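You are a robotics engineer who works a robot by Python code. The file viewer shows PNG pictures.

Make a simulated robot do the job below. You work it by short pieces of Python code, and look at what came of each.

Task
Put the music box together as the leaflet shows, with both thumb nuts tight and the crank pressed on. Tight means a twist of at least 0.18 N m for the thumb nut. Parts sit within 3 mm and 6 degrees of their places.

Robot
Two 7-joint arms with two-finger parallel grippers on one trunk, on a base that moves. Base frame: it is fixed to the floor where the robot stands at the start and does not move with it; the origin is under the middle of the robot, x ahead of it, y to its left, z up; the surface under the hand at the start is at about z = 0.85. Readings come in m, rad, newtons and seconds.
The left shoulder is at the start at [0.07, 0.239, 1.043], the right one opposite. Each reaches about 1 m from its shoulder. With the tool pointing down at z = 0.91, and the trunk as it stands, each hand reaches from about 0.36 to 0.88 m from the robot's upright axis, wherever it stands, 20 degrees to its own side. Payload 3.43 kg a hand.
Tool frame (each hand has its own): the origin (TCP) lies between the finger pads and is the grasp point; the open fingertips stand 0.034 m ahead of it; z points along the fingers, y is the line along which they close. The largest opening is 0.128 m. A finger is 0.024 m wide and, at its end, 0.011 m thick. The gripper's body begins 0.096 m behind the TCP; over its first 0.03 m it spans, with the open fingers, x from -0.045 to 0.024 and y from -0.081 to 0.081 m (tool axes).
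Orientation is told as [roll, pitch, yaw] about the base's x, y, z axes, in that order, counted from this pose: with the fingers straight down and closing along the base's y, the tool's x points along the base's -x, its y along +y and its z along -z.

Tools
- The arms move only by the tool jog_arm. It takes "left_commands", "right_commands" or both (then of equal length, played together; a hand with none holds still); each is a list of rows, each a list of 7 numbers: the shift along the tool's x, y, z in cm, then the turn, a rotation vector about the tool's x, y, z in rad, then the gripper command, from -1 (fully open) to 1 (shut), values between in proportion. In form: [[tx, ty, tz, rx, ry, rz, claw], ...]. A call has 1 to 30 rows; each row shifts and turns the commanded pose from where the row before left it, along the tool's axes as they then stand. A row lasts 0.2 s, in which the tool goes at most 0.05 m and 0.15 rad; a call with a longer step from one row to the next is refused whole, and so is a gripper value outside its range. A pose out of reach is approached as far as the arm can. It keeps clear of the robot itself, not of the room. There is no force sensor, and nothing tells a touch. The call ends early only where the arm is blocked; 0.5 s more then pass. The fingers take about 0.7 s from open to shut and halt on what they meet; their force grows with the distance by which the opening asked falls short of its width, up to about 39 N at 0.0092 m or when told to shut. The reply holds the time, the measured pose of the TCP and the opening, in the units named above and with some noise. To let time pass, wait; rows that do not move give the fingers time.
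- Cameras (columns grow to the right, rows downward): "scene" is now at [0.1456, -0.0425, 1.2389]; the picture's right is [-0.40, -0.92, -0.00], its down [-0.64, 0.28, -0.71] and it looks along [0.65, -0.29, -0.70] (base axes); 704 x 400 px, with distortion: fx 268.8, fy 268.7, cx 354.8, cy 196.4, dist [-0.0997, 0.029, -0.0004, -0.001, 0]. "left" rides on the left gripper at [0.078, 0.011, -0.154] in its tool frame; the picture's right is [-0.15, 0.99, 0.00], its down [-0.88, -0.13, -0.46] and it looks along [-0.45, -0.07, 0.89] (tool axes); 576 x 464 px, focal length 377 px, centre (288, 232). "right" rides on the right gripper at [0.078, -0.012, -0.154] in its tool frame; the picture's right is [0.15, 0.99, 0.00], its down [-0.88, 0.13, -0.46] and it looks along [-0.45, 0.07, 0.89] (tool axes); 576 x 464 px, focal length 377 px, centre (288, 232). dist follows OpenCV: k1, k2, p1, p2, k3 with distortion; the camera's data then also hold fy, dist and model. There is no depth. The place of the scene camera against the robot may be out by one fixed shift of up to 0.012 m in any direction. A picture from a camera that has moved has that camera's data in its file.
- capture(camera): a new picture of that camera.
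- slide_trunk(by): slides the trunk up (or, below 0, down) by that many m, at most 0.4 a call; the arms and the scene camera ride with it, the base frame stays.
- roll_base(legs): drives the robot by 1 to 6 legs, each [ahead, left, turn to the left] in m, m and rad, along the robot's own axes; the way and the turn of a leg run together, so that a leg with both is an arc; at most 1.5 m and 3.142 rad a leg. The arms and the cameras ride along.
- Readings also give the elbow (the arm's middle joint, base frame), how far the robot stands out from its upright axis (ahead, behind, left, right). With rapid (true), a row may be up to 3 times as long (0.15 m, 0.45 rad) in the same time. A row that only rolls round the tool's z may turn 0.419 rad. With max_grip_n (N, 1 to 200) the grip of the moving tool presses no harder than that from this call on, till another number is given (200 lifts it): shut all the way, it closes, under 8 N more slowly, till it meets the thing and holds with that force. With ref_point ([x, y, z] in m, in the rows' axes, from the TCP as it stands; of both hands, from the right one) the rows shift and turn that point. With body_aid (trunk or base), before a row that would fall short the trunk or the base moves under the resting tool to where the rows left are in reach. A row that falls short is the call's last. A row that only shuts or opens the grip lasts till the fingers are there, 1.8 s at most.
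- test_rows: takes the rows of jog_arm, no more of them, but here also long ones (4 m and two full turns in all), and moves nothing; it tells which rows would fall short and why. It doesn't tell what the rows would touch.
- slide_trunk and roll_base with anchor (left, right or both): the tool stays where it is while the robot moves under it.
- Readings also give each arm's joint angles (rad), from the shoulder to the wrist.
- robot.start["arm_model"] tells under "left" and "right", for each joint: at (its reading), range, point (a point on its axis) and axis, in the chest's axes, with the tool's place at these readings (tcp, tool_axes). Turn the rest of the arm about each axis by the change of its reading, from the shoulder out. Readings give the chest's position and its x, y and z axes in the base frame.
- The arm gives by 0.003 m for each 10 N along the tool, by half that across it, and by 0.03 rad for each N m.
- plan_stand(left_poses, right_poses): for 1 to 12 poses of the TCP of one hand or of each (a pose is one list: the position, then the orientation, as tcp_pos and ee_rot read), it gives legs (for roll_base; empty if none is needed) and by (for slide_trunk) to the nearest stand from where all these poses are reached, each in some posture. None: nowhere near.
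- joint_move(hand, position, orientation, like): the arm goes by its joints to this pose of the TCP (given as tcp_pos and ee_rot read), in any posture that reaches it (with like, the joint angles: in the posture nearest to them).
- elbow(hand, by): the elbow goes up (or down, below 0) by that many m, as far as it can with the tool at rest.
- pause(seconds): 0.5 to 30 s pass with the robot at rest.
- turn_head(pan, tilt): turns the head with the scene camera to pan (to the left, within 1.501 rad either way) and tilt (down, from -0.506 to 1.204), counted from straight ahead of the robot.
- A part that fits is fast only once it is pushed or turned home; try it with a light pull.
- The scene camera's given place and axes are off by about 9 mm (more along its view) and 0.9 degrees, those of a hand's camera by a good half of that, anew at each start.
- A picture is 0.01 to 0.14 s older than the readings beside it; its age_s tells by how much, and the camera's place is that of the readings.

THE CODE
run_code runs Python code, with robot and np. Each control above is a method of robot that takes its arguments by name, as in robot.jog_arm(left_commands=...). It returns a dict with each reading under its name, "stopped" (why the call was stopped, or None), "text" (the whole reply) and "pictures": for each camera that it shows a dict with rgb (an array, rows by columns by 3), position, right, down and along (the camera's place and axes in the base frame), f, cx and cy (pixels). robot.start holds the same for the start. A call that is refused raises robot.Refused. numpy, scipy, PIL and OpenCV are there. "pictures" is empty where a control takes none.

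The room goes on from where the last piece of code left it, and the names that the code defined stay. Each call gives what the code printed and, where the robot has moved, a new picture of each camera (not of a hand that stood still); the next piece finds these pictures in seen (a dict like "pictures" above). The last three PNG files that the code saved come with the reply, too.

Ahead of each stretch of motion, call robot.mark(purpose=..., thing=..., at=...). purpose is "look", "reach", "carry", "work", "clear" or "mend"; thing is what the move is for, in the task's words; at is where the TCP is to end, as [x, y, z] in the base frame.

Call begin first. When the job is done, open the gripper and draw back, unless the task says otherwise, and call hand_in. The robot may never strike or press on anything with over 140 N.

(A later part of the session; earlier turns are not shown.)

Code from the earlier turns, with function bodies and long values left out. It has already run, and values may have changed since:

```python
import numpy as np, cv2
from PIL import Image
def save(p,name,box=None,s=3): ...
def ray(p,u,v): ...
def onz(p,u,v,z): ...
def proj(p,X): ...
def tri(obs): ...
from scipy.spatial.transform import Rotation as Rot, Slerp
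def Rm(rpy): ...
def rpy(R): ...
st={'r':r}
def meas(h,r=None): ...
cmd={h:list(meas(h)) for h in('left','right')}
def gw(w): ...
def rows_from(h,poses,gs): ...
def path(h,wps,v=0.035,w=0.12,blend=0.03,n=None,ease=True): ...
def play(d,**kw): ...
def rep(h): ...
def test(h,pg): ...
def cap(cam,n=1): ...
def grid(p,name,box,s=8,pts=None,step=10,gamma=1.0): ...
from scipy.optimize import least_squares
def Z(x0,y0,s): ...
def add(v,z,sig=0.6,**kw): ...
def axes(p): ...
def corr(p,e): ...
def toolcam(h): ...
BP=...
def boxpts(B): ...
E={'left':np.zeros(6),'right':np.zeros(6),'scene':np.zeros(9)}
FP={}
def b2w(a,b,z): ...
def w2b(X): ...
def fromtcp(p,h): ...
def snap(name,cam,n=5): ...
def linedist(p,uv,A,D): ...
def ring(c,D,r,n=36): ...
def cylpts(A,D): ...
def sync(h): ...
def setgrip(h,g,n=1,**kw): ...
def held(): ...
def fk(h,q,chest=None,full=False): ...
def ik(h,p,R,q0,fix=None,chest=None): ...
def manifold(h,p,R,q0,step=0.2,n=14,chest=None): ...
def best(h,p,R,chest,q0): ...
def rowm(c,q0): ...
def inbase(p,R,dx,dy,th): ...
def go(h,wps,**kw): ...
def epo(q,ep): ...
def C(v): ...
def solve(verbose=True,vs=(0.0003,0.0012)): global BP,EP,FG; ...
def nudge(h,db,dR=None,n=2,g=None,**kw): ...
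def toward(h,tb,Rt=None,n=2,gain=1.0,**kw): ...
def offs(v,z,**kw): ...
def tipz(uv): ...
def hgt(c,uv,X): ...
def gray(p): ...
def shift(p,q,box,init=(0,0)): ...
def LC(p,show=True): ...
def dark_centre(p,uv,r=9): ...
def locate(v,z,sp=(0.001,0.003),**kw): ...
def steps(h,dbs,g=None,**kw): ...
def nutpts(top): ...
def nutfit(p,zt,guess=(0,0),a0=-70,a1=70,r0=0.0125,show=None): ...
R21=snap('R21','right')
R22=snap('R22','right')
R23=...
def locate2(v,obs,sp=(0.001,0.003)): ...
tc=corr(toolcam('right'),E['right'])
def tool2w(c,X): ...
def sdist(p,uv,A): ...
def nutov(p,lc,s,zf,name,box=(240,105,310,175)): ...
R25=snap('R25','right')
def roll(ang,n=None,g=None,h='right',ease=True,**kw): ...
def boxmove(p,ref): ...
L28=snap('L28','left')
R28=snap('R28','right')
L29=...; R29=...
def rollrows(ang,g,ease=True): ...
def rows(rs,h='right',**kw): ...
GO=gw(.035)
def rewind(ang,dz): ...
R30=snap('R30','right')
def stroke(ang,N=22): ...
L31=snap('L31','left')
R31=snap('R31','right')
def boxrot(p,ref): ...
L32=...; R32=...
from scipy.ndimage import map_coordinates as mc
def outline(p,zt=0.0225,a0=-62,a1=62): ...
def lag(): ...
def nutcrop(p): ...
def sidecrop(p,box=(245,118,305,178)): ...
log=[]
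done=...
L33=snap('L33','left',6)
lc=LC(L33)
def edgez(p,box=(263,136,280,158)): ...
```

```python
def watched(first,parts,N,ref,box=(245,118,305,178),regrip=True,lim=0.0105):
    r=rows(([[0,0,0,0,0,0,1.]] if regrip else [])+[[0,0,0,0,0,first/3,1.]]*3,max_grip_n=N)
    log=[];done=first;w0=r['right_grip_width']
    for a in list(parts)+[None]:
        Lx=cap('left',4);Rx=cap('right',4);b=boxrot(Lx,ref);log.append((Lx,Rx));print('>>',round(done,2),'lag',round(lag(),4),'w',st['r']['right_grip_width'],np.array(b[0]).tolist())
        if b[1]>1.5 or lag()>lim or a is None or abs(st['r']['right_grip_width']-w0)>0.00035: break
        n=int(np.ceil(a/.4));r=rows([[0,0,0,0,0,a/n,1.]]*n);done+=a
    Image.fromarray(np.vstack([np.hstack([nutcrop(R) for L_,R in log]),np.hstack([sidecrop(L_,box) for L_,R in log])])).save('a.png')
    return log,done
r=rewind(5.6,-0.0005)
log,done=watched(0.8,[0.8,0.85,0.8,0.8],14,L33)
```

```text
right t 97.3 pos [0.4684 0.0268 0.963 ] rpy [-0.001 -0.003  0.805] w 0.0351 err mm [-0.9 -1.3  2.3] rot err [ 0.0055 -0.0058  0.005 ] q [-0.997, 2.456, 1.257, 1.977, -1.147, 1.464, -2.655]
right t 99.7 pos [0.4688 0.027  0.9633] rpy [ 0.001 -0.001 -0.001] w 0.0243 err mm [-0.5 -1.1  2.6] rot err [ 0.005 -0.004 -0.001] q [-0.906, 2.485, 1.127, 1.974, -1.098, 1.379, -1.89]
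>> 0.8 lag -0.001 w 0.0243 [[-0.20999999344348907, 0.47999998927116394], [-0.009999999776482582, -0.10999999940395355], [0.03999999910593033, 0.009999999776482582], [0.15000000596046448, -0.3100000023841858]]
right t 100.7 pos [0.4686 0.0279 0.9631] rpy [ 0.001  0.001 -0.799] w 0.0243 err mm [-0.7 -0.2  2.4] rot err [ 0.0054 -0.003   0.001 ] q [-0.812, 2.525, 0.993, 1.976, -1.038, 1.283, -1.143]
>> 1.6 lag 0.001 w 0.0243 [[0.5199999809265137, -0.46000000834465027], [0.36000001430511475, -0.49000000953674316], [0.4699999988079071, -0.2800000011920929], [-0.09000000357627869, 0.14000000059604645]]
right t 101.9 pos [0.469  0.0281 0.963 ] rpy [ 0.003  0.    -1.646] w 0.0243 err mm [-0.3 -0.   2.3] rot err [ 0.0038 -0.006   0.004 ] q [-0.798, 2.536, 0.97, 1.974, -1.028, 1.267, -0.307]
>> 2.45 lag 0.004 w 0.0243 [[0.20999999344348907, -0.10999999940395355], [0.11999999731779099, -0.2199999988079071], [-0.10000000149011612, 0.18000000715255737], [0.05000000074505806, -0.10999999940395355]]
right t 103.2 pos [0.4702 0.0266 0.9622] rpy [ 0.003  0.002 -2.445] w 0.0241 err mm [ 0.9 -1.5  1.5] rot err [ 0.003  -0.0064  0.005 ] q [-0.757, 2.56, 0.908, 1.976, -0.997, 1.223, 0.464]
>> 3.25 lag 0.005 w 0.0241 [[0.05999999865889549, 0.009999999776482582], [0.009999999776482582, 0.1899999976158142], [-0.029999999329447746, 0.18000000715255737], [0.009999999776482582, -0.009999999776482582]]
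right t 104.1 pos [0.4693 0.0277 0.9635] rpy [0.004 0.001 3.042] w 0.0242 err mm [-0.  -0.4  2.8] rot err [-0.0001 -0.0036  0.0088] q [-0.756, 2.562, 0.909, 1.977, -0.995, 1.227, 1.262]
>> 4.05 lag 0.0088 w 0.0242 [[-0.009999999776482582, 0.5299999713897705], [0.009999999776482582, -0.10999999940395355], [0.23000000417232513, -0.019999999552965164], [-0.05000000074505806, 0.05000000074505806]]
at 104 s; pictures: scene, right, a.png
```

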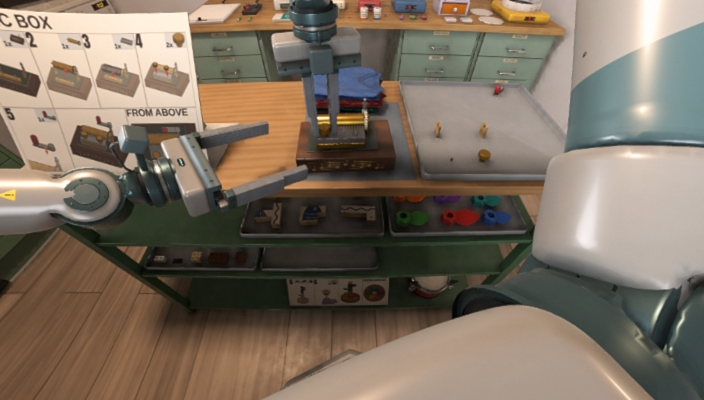

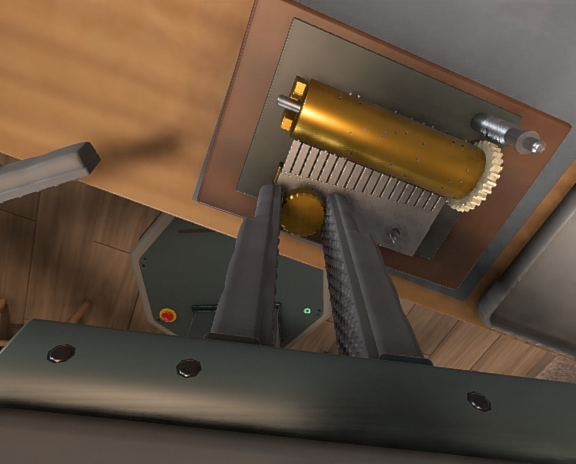

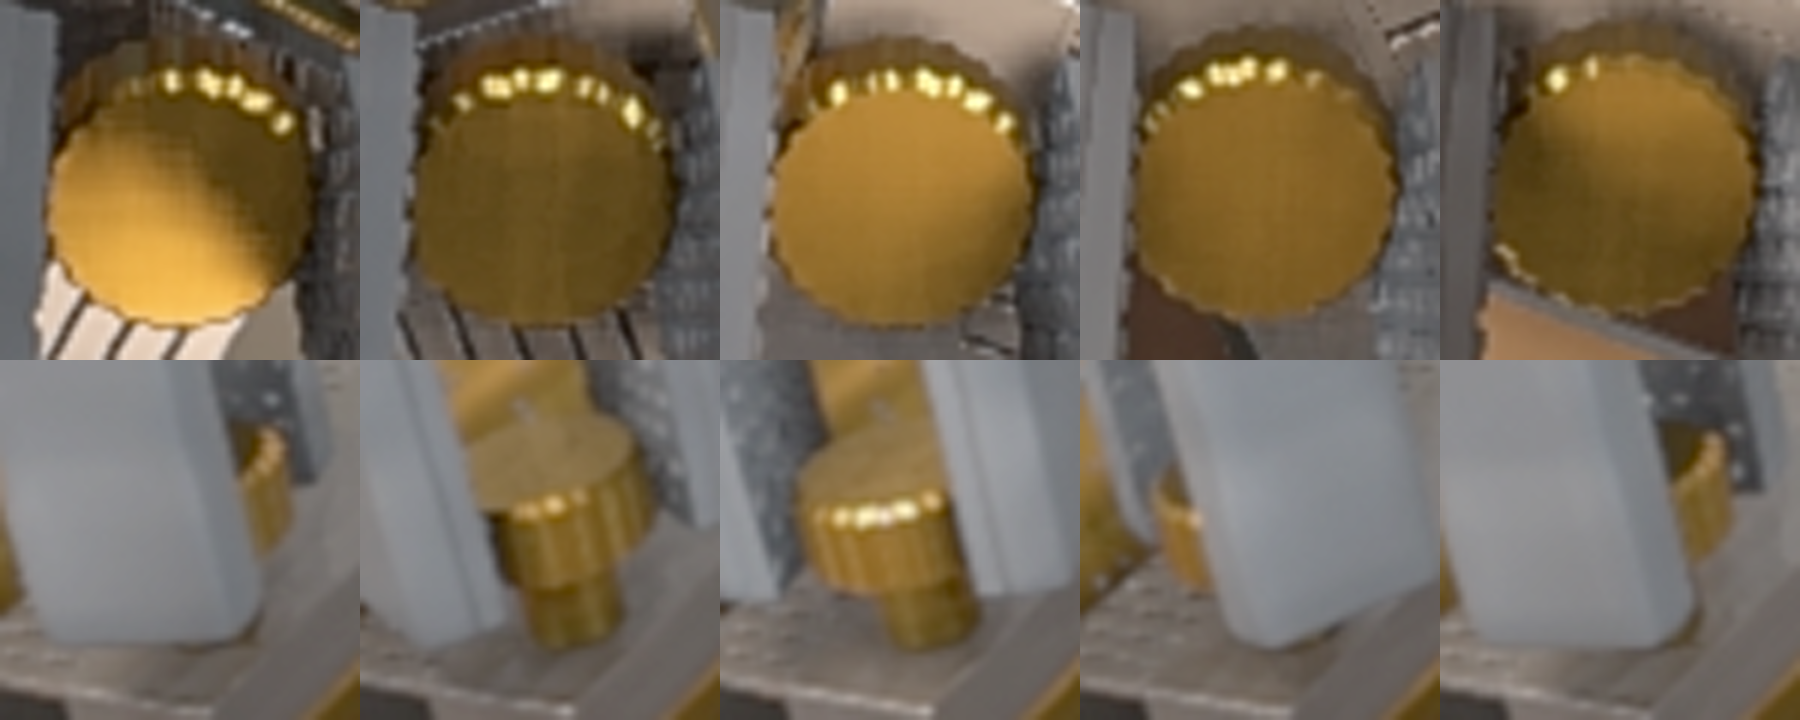

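```python
log0=log
log,done=watched(0.2,[0.25,0.25],28,L33,lim=0.03)
```

```text
right t 105.4 pos [0.4694 0.0278 0.9635] rpy [0.004 0.003 2.845] w 0.0236 err mm [ 0.1 -0.3  2.8] rot err [-0.0007 -0.0046  0.0118] q [-0.749, 2.566, 0.899, 1.976, -0.988, 1.22, 1.452]
>> 0.2 lag 0.0118 w 0.0236 [[-0.029999999329447746, 0.1899999976158142], [0.23999999463558197, -0.4099999964237213], [0.18000000715255737, 0.07000000029802322], [-0.029999999329447746, -0.009999999776482582]]
right t 106.2 pos [0.4695 0.0281 0.9635] rpy [0.003 0.    2.593] w 0.0236 err mm [ 0.2 -0.   2.8] rot err [ 0.0015 -0.0014  0.0098] q [-0.757, 2.562, 0.908, 1.976, -0.993, 1.225, 1.71]
>> 0.45 lag 0.0098 w 0.0236 [[0.1899999976158142, -0.1599999964237213], [0.4399999976158142, -0.4699999988079071], [0.2800000011920929, -0.10999999940395355], [-0.03999999910593033, 0.009999999776482582]]
right t 107.0 pos [0.4697 0.0282 0.9635] rpy [0.   0.   2.35] w 0.0236 err mm [0.4 0.1 2.8] rot err [ 0.004  -0.003   0.0168] q [-0.757, 2.56, 0.909, 1.974, -0.991, 1.227, 1.95]
>> 0.7 lag 0.0168 w 0.0236 [[0.12999999523162842, -0.23999999463558197], [0.23000000417232513, -0.4000000059604645], [0.09000000357627869, 0.11999999731779099], [-0.05999999865889549, 0.05999999865889549]]
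at 107 s; pictures: scene, right, a.png
```

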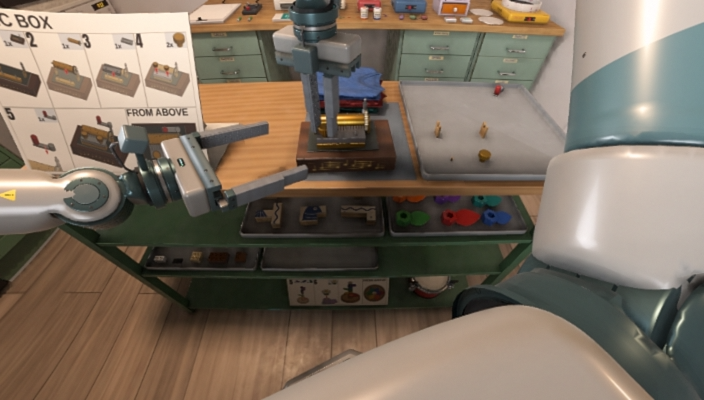

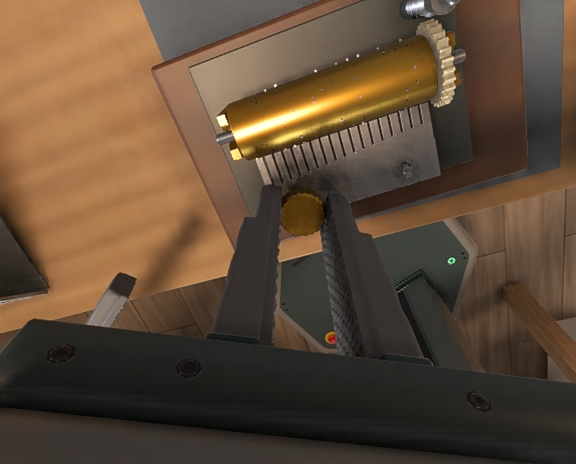

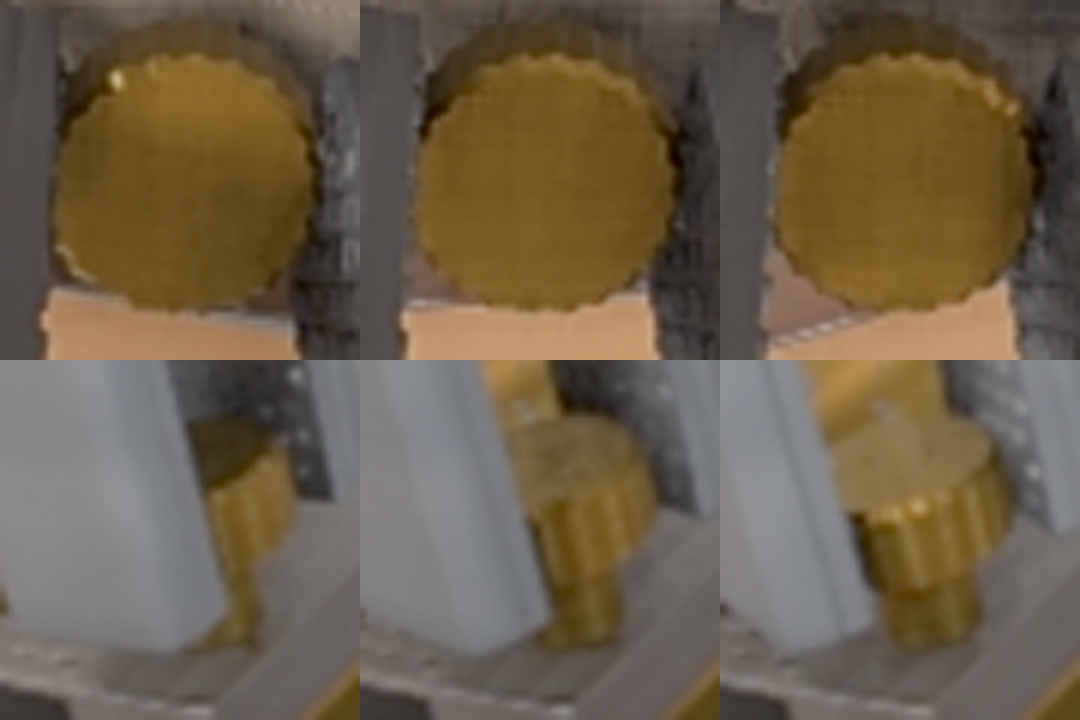

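```python
def relrot(p,q,box):
    """turn of the hand about its z between two hand pictures, from the box's image"""
    x0,y0,x1,y1=box;g0,g1=gray(p),gray(q)
    m=np.zeros(g0.shape,np.uint8);m[y0:y1,x0:x1]=255;m[170:,195:400]=0
    pts=cv2.goodFeaturesToTrack(g0,200,.01,5,mask=m)
    a,b=g0.astype(np.uint8),g1.astype(np.uint8)
    p1,ok,er=cv2.calcOpticalFlowPyrLK(a,b,pts,None,winSize=(15,15),maxLevel=2);k=ok.ravel()==1
    c=corr(toolcam('right'),E['right'])
    A=np.array([onz(c,*u,0.05)[:2] for u in pts[k,0]]);B=np.array([onz(c,*u,0.05)[:2] for u in p1[k,0]])
    s=least_squares(lambda x:(A*(1+x[3])+x[2]*np.c_[-A[:,1],A[:,0]]+x[:2]-B).ravel(),np.zeros(4),loss='cauchy',f_scale=1e-4,x_scale=1e-3)
    return -s.x[2],s.x[:2],len(A)
Ra=cap('right',6);l0=lag();q0=st['r']['right_joint angles']
robot.mark(purpose="clear", thing="thumb nut", at=meas('right')[0].tolist())
r=rows([[0,0,0,0,0,0,GO]])
Rb_=cap('right',6);print('lag',l0,'->',lag(),'spring-back from pictures',relrot(Ra,Rb_,(140,0,540,260)))
```

```text
right t 107.5 pos [0.4691 0.0272 0.9636] rpy [ 0.003 -0.001  2.34 ] w 0.0345 err mm [-0.2 -0.9  2.9] rot err [ 0.0027 -0.0001  0.0068] q [-0.756, 2.562, 0.908, 1.974, -0.99, 1.225, 1.958]
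lag 0.01681465778945964 -> 0.006812491535780643 spring-back from pictures (np.float64(0.01190669506270991), array([-0.0002, -0.0013]), 166)
at 108 s; pictures: scene, right
```

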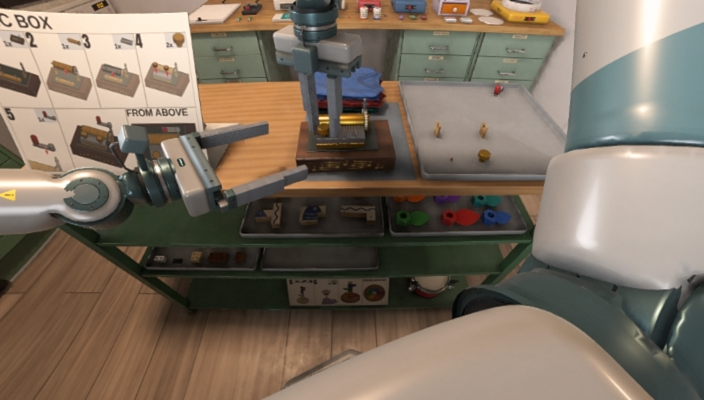

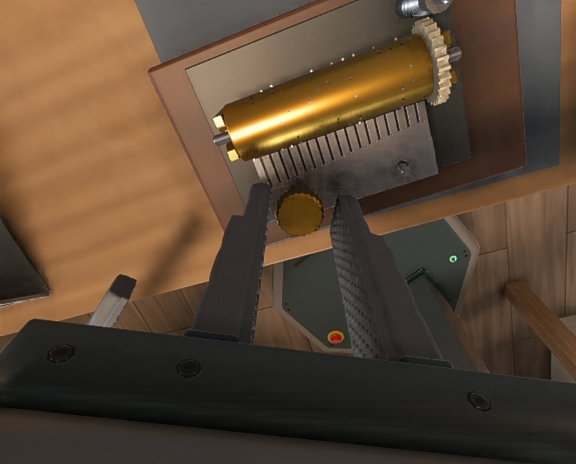

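```python
sync('right');p0=cmd['right'][0];y0=-3.943
pn=np.array([FP['nutR'][0],FP['nutR'][1],0.925]);Rn=Rm([0,0,-1.65])
robot.mark(purpose="reach", thing="thumb nut", at=[pn[0],pn[1],0.899])
wps=[(np.array([p0[0],p0[1],1.01]),Rm([0,0,y0+.25]),GO),(b2w(-.005,-.13,1.012),Rm([0,0,-2.85]),gw(.04)),(np.array([pn[0]+.003,pn[1]+.012,0.975]),Rm([0,0,-1.9]),gw(.042)),(pn,Rn,gw(.042))]
r=go('right',wps,v=0.035,w=0.135,blend=0.02)
if r:
    R34=snap('R34','right');L34=snap('L34','left',6);lc=LC(L34);t,R=meas('right')
    f=nutfit(R34,t[2]-.876,a0=-100,a1=100,show='a.png');print(f*1000)
    grid(L34,'b.png',(175,60,375,230),6,gamma=.7)
```

```text
right t 111.9 pos [ 0.3516 -0.2925  0.9231] rpy [ 0.001  0.004 -1.65 ] w 0.0423 err mm [ 0.1 -1.3 -1.9] rot err [ 0.0039 -0.0013 -0.    ] q [-0.681, 1.585, 1.052, 2.201, -1.335, 1.857, -0.719]
left shift [0.0605 0.9566] 0.998
[ 2.0847  0.1364 12.3063]
at 112 s; pictures: scene, right, a.png, b.png
```

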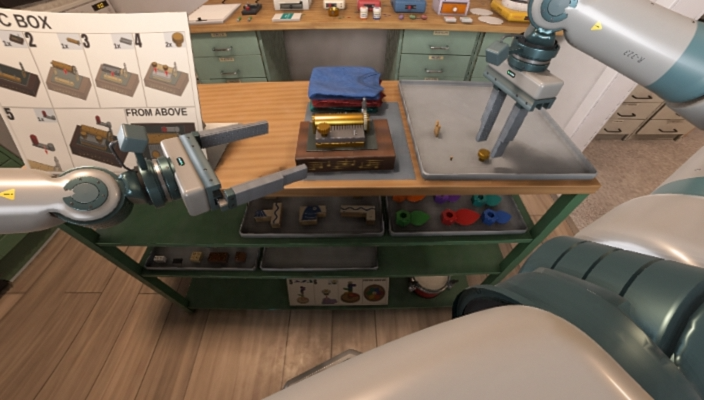

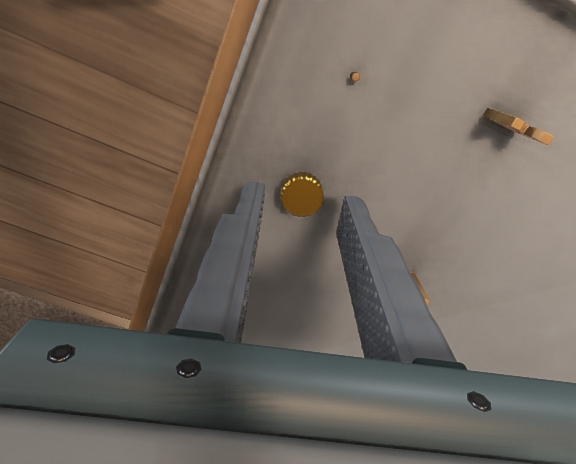

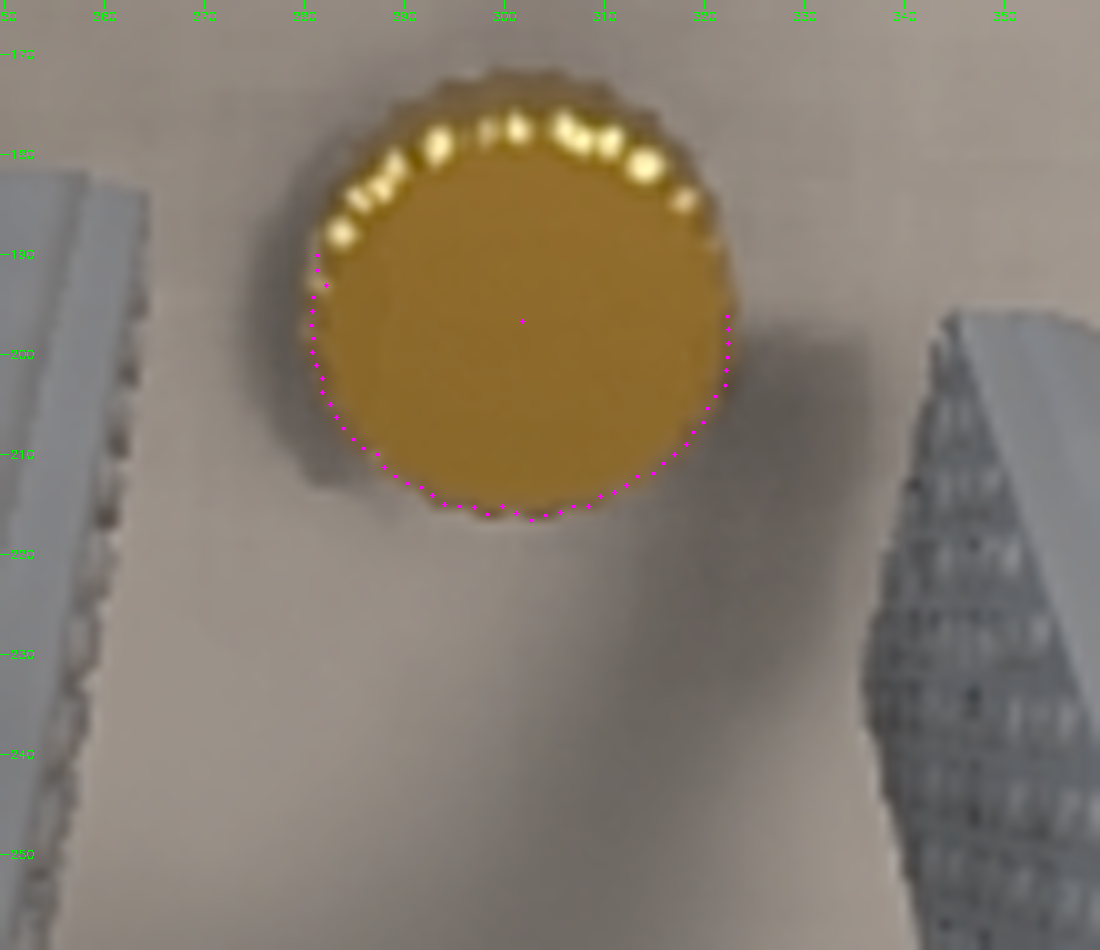

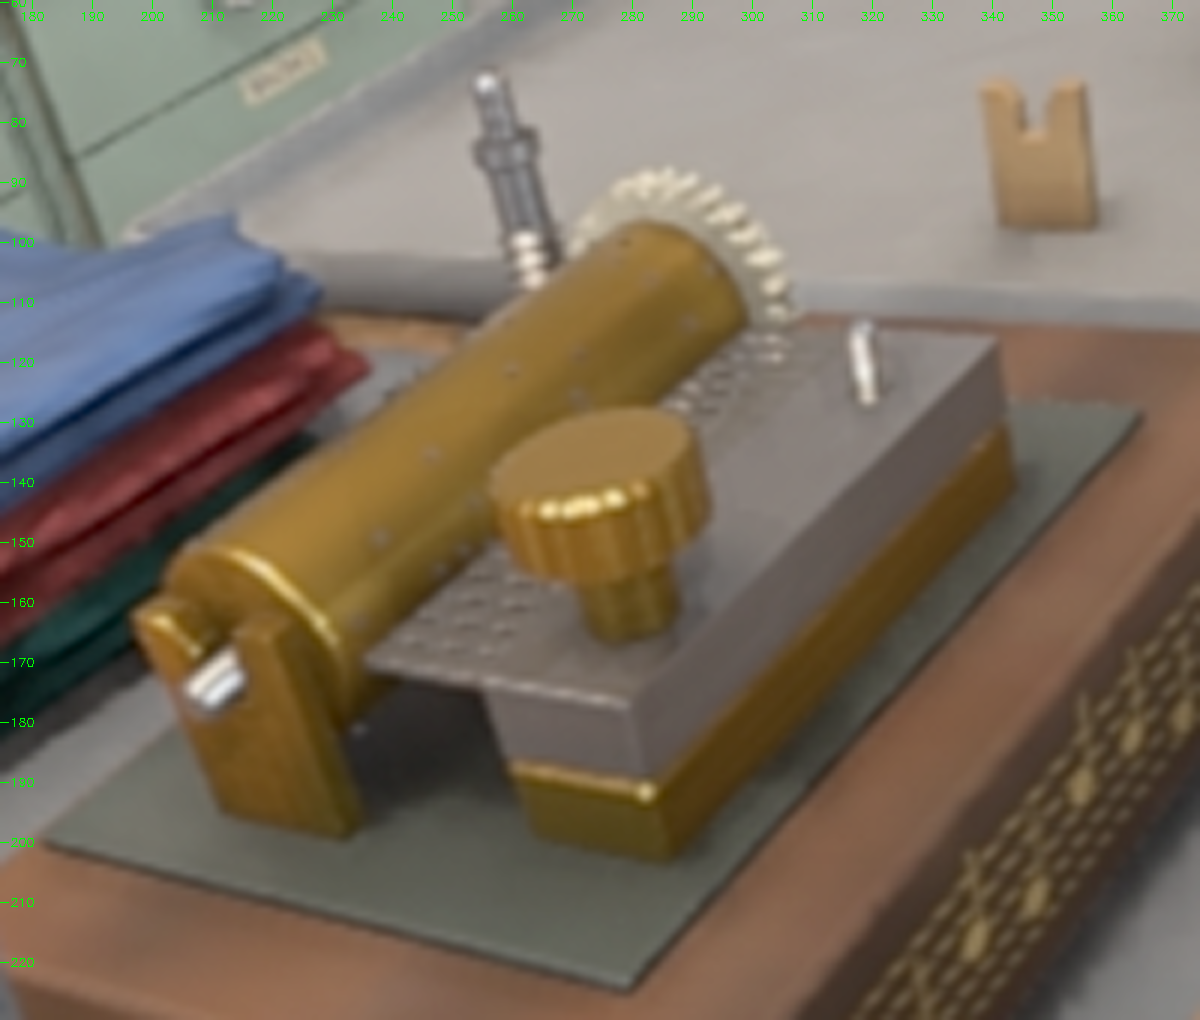

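```python
t,R=meas('right');d=R@[f[0]-.0002,f[1],0]+[0,0,0.899-t[2]]
r=go('right',[(cmd['right'][0]+d,None,gw(.035))],v=0.012)
R35=snap('R35','right');t,R=meas('right');f=nutfit(R35,t[2]-.876,a0=-85,a1=85,show='a.png');print(f*1000)
```

```text
right t 113.7 pos [ 0.3519 -0.2895  0.8987] rpy [ 0.007  0.003 -1.653] w 0.0346 err mm [ 0.1 -0.2 -2.2] rot err [ 0.0024 -0.0072 -0.003 ] q [-0.703, 1.569, 1.012, 2.229, -1.384, 1.806, -0.714]
[-0.4152 -0.0971 12.3757]
at 114 s; pictures: scene, right, a.png
```

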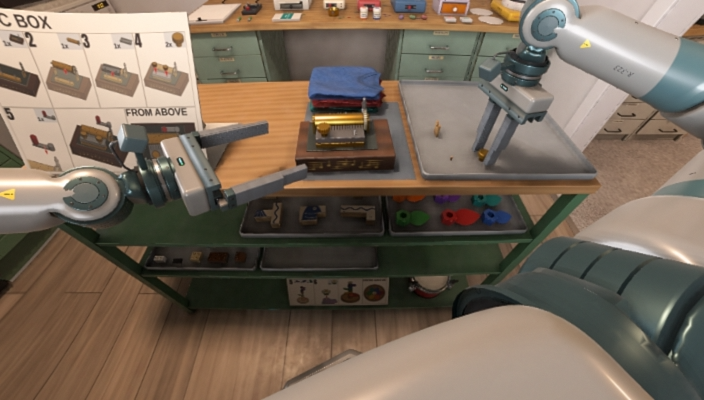

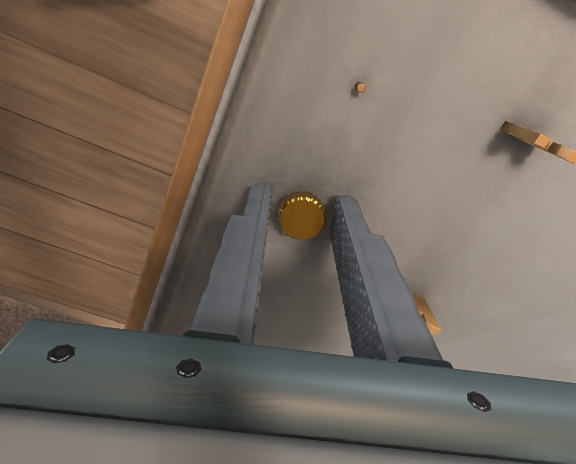

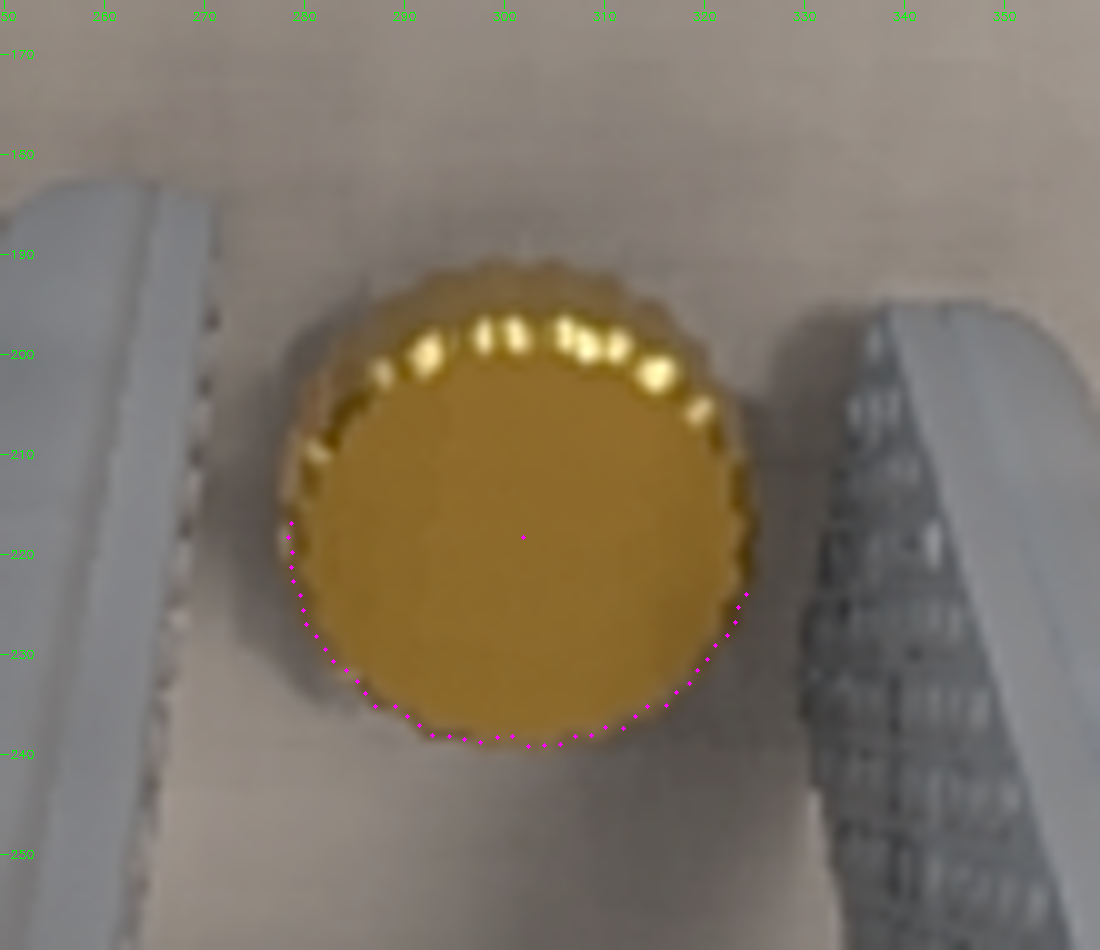

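```python
r=setgrip('right',1.0,max_grip_n=22)
R36=snap('R36','right');t,R=meas('right');zt_n=t[2]-.876;print(nutfit(R36,zt_n,a0=-60,a1=60)*1000,zt_n)
sync('right');p0=cmd['right'][0];Rs=Rm([0,0,0.80])
hov=b2w(0,-BP['s'],0.9765)
wps=[(np.array([p0[0],p0[1],0.93]),None,None),(np.array([p0[0]+.005,p0[1]+.02,0.985]),Rm([0,0,-1.15]),None),(b2w(-.003,-BP['s']-.01,1.005),Rm([0,0,.6]),None),(hov,Rs,None)]
robot.mark(purpose="carry", thing="thumb nut", at=hov.tolist())
r=go('right',wps,v=0.03,w=0.135,blend=0.018)
if r:
    R37=snap('R37','right');L37=snap('L37','left');lc=LC(L37);bp=boxpts(BP)
    grid(R37,'a.png',(100,110,420,350),4,pts=proj(C('R37'),np.array(list(bp.values()))),gamma=.7,step=20)
    nutov(L37,lc,-1,0.932,'b.png',box=(285,70,355,140))
    grid(R37,'c.png',(250,165,360,260),10,gamma=.6)
```

```text
right t 114.7 pos [ 0.3517 -0.2891  0.8985] rpy [ 0.004  0.004 -1.653] w 0.0236 err mm [-0.1  0.2 -2.4] rot err [ 0.0037 -0.0043 -0.003 ] q [-0.702, 1.569, 1.012, 2.229, -1.382, 1.806, -0.714]
[-0.6442 -0.4815 12.4588] 0.022499999999999964
right t 119.7 pos [ 0.4492 -0.0298  0.9786] rpy [-0.001 -0.002  0.802] w 0.0236 err mm [-2.   0.6  2.1] rot err [ 0.0007 -0.0021  0.002 ] q [-0.939, 2.316, 1.25, 2.046, -1.133, 1.525, -2.707]
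left shift [0.1325 0.4807] 0.997
at 120 s; pictures: scene, right, a.png, b.png, c.png
```

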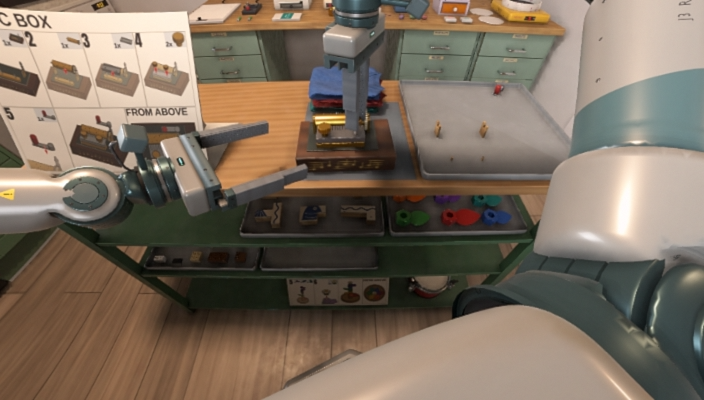

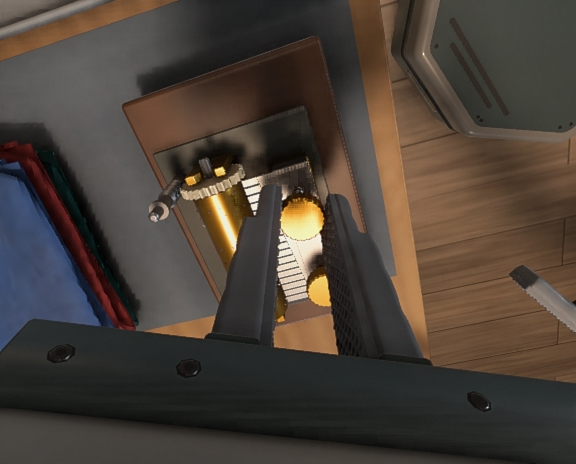

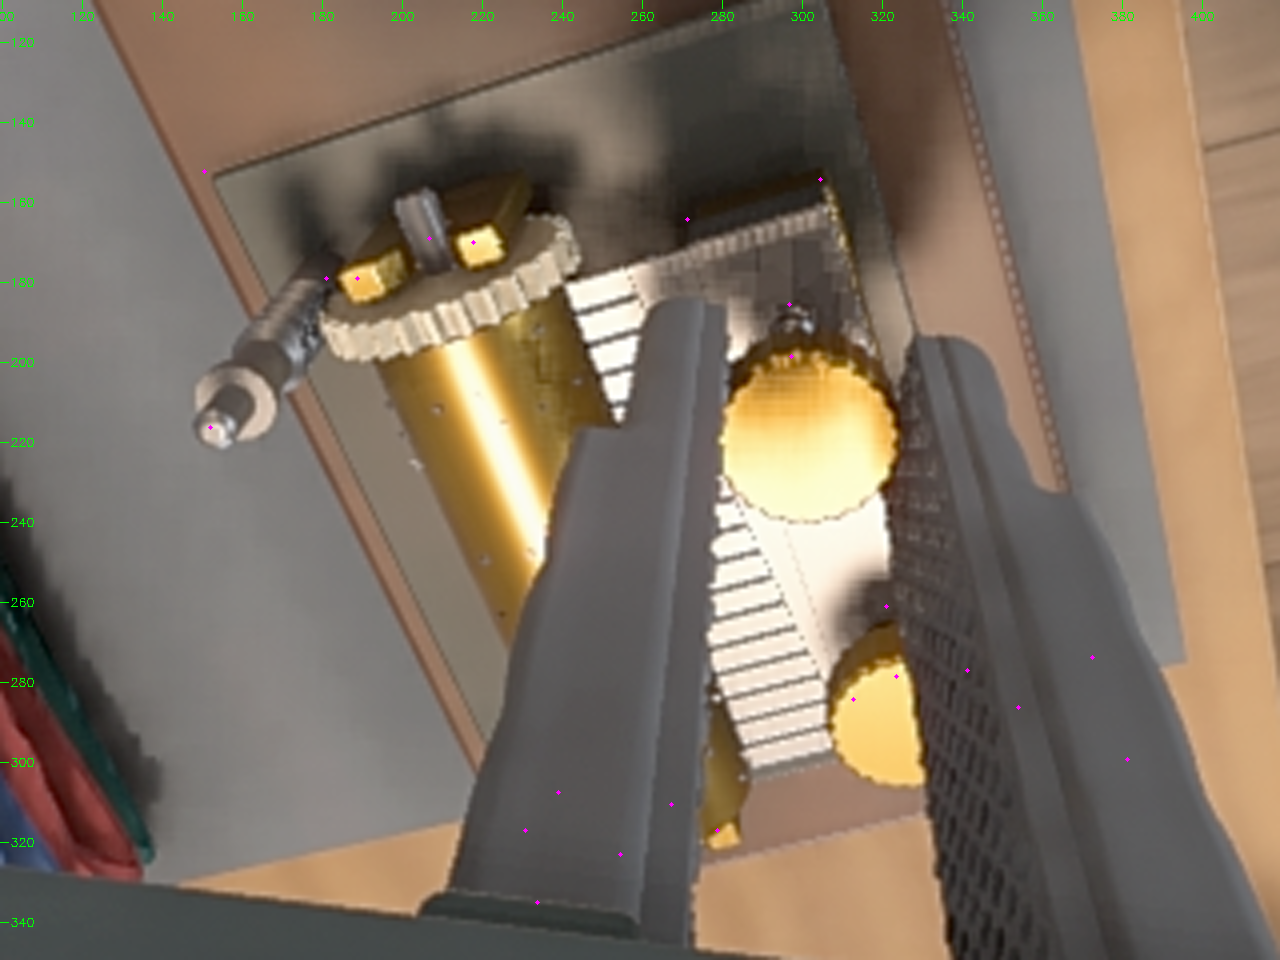

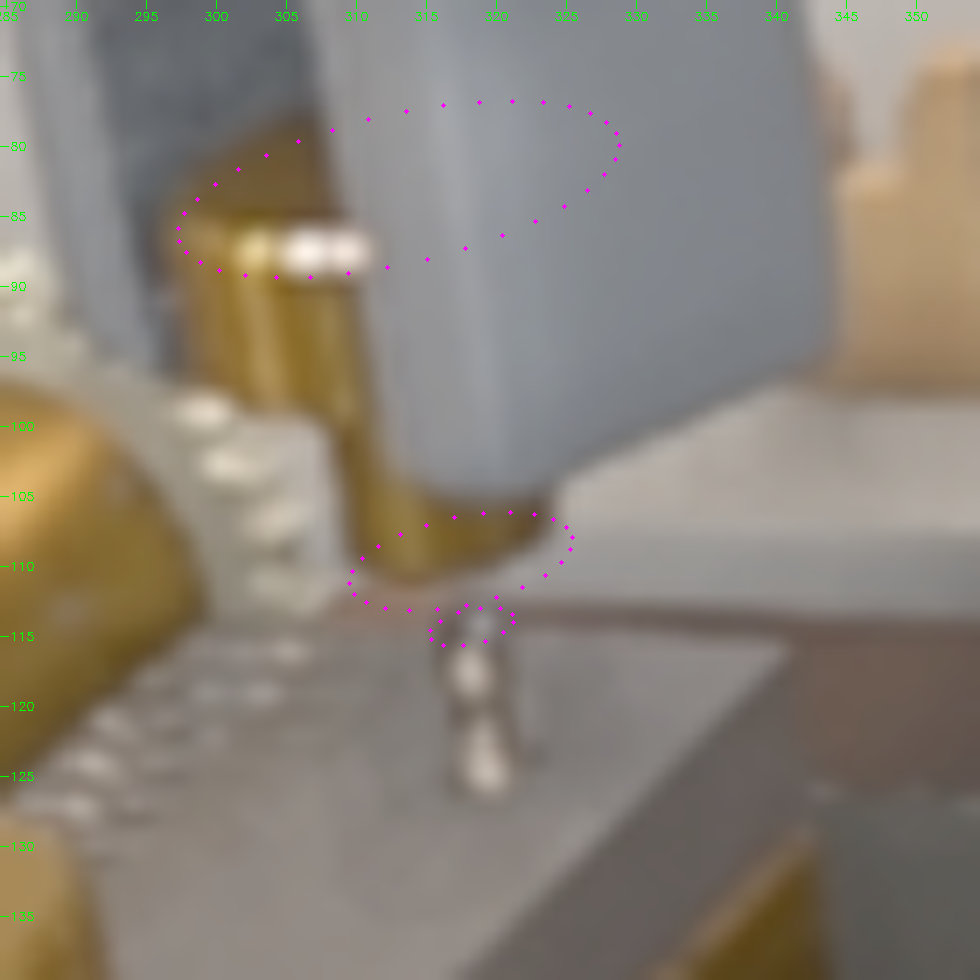

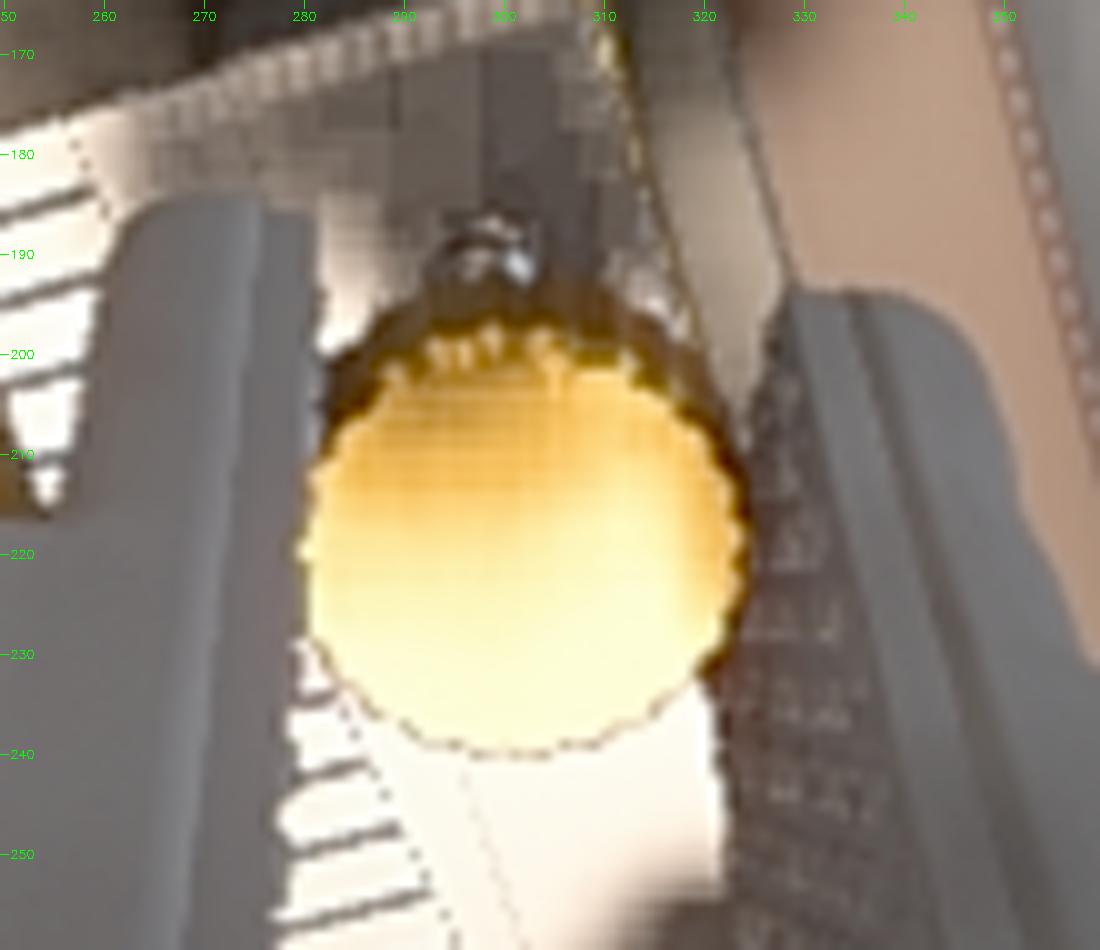

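```python
za=Z(100,110,4)
c=locate2('R37',dict(pBR=za(213,175),shaft=za(215,431),uRB=za(361,283),uRF=za(480,247),pFR=(304.3,105.8),tFR=(318.8,37.3),tBR=(121.5,104.7)))
z10=Z(250,165,10)
for zt in(.0225,.0235):
    X=tool2w(c,onz(tc,*z10(520,541),zt));print(zt,w2b(X)-w2b(bp['sR']))
print('hole in comb',w2b(onz(c,*z10(481,262),.9187))-w2b(bp['sR']))
z14=Z(285,70,14)
for nme,xy in dict(headL=(165,235),headL2=(188,370),footL=(341,545),footR=(556,500),studL=(438,670),studR=(507,670)).items(): print(nme,round(sdist(lc,z14(*xy),bp['sR'])*1000,2))
o,d=ray(lc,*z14(470,600));nL=np.cross(d,[0,0,1.]);nL/=np.linalg.norm(nL);print('n in box',w2b(nL+b2w(0,0,0)))
grid(R37,'a.png',(110,20,340,170),5,pts=proj(c,np.array(list(bp.values()))),gamma=.7,step=20)
```

```text
R37 ve [-0.5 -0.7  0.4  2.2 -1.4 -7.4] res [-0.5 -0.   0.2  0.1  0.8 -0.   0.1  0.2 -0.1 -0.8 -0.5  0.1 -0.2  0.3]
0.0225 [-0.0011 -0.0007  0.0272]
0.0235 [-0.001  -0.0003  0.0262]
hole in comb [-0.     -0.0028 -0.0093]
headL -12.97
headL2 -13.18
footL -6.55
footR 5.93
studL -2.34
studR 1.6
n in box [-0.8332 -0.553   0.    ]
at 120 s; pictures: a.png
```

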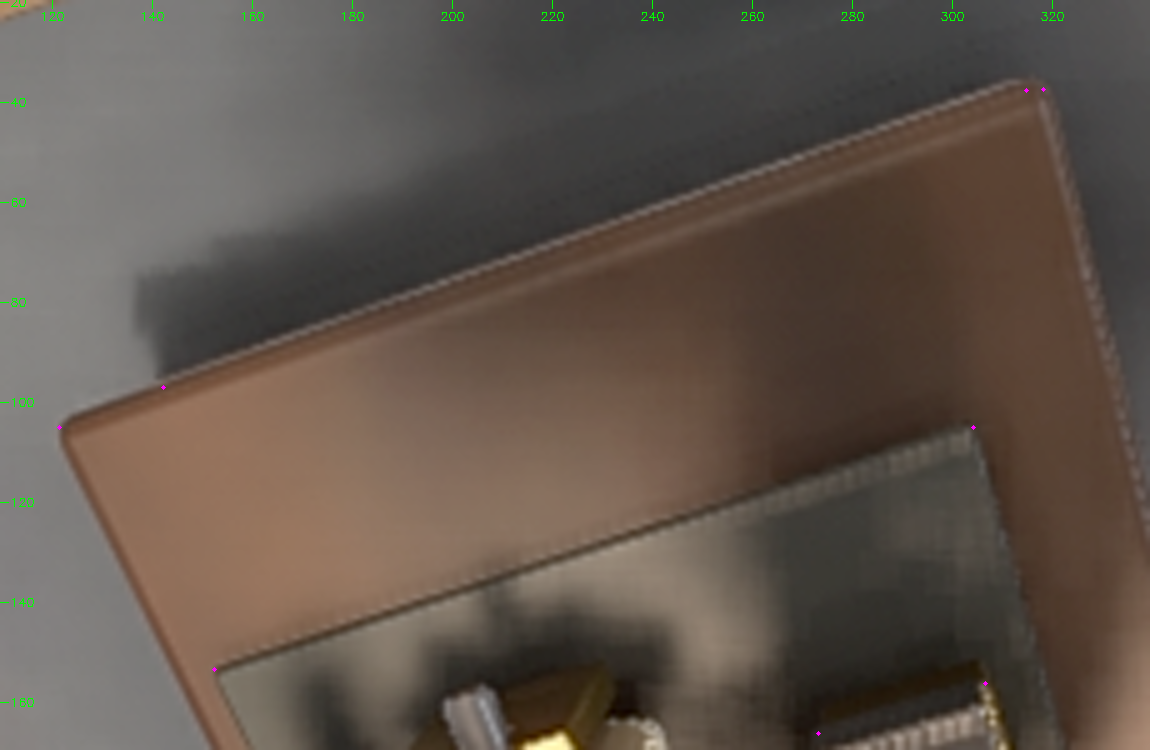

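```python
robot.mark(purpose="carry", thing="thumb nut", at=b2w(0,-BP['s'],0.966).tolist())
r=steps('right',[(.0007,-.0005,-.002),(0,0,-.003),(0,0,-.002),(0,0,-.0015)])
R38=snap('R38','right');L38=snap('L38','left');lc=LC(L38)
nutov(L38,lc,-1,0.9255,'b.png',box=(285,70,355,140))
grid(R38,'c.png',(250,165,360,260),10,gamma=.6)
```

```text
right t 120.7 pos [ 0.451  -0.0305  0.9708] rpy [-0.001  0.     0.802] w 0.0236 err mm [-0.8  0.6  2.8] rot err [-0.0007 -0.0007  0.002 ] q [-0.948, 2.313, 1.241, 2.053, -1.147, 1.515, -2.705]
   box frame [-0.0002 -0.03    0.9708]
left shift [0.2345 0.3261] 0.998
at 121 s; pictures: scene, right, b.png, c.png
```

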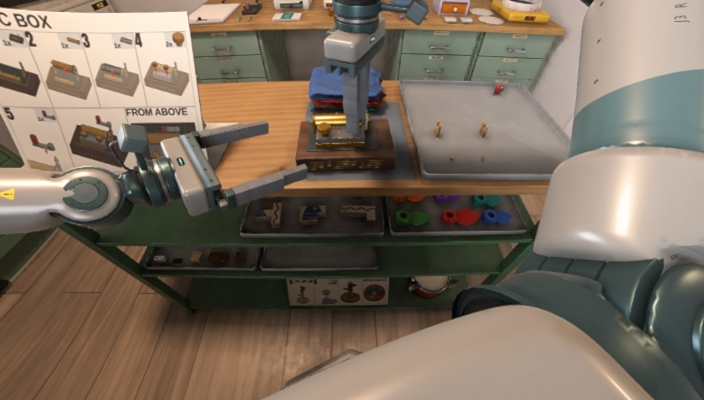

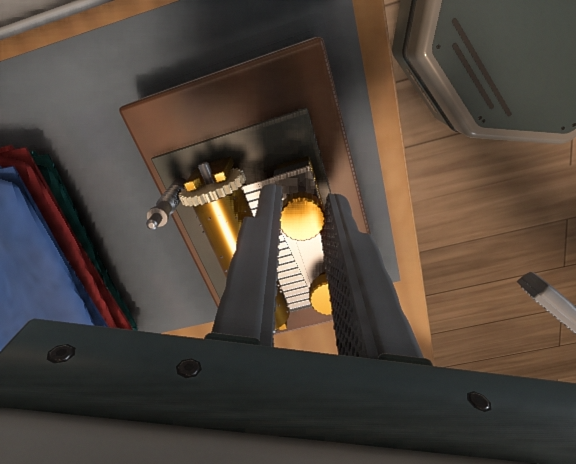

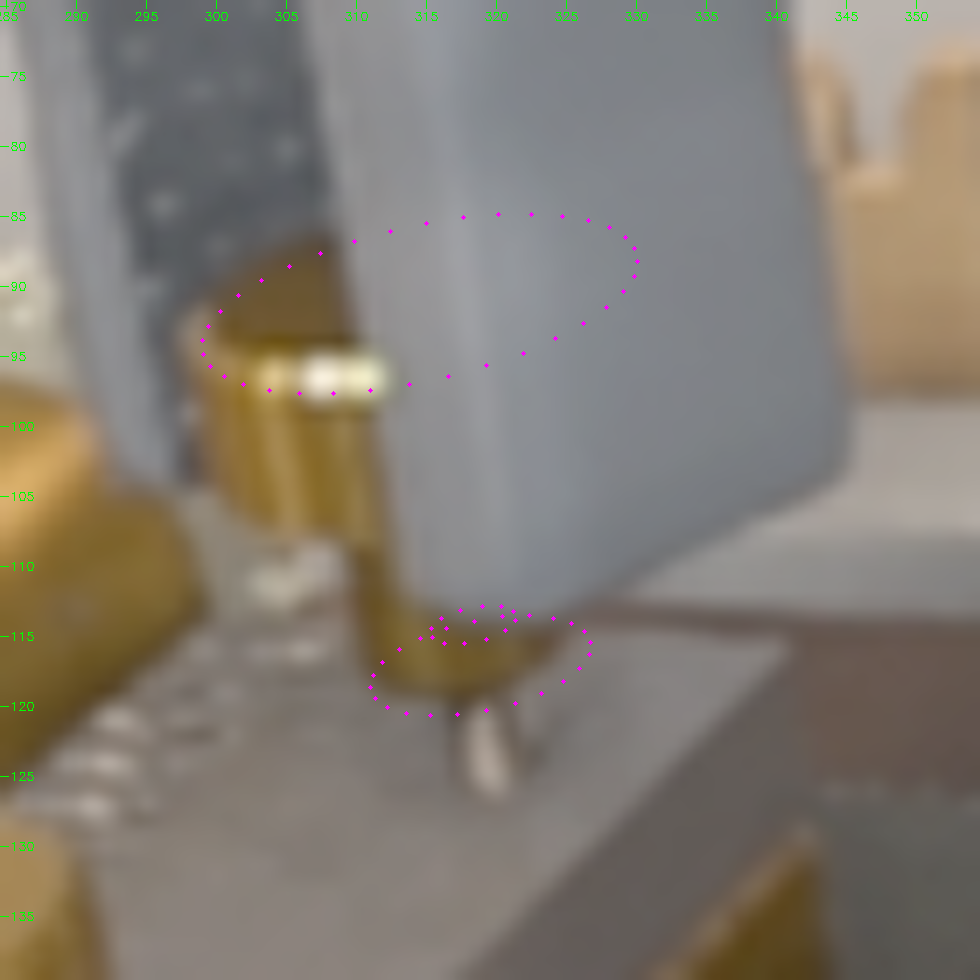

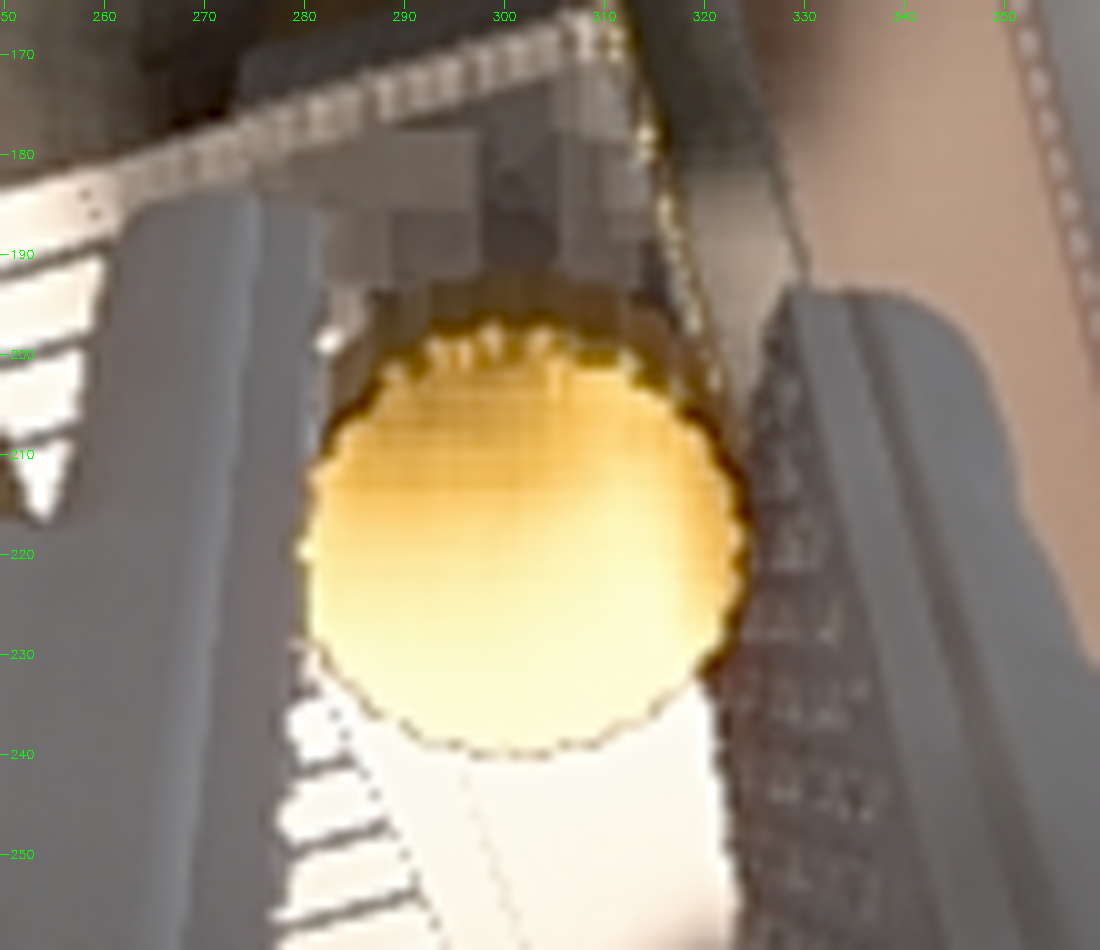

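```python
r=steps('right',[(-.0003,0,-.002),(0,0,-.0025),(0,0,-.002)])
R39=snap('R39','right');L39=snap('L39','left');lc=LC(L39)
nutov(L39,lc,-1,0.9219,'b.png',box=(285,70,355,140))
grid(R39,'c.png',(250,165,360,260),10,gamma=.6)
print(robot.test_rows(right_commands=rollrows(5.6,1.))['text'])
```

```text
right t 121.6 pos [ 0.4508 -0.032   0.9645] rpy [-0.001  0.002  0.804] w 0.0236 err mm [-0.7 -1.   3. ] rot err [-0.0021  0.0007  0.004 ] q [-0.932, 2.32, 1.199, 2.056, -1.147, 1.484, -2.714]
   box frame [ 0.0001 -0.0315  0.9645]
left shift [-0.4064  0.4767] 0.999
every row is in reach
at 122 s; pictures: scene, right, b.png, c.png
```

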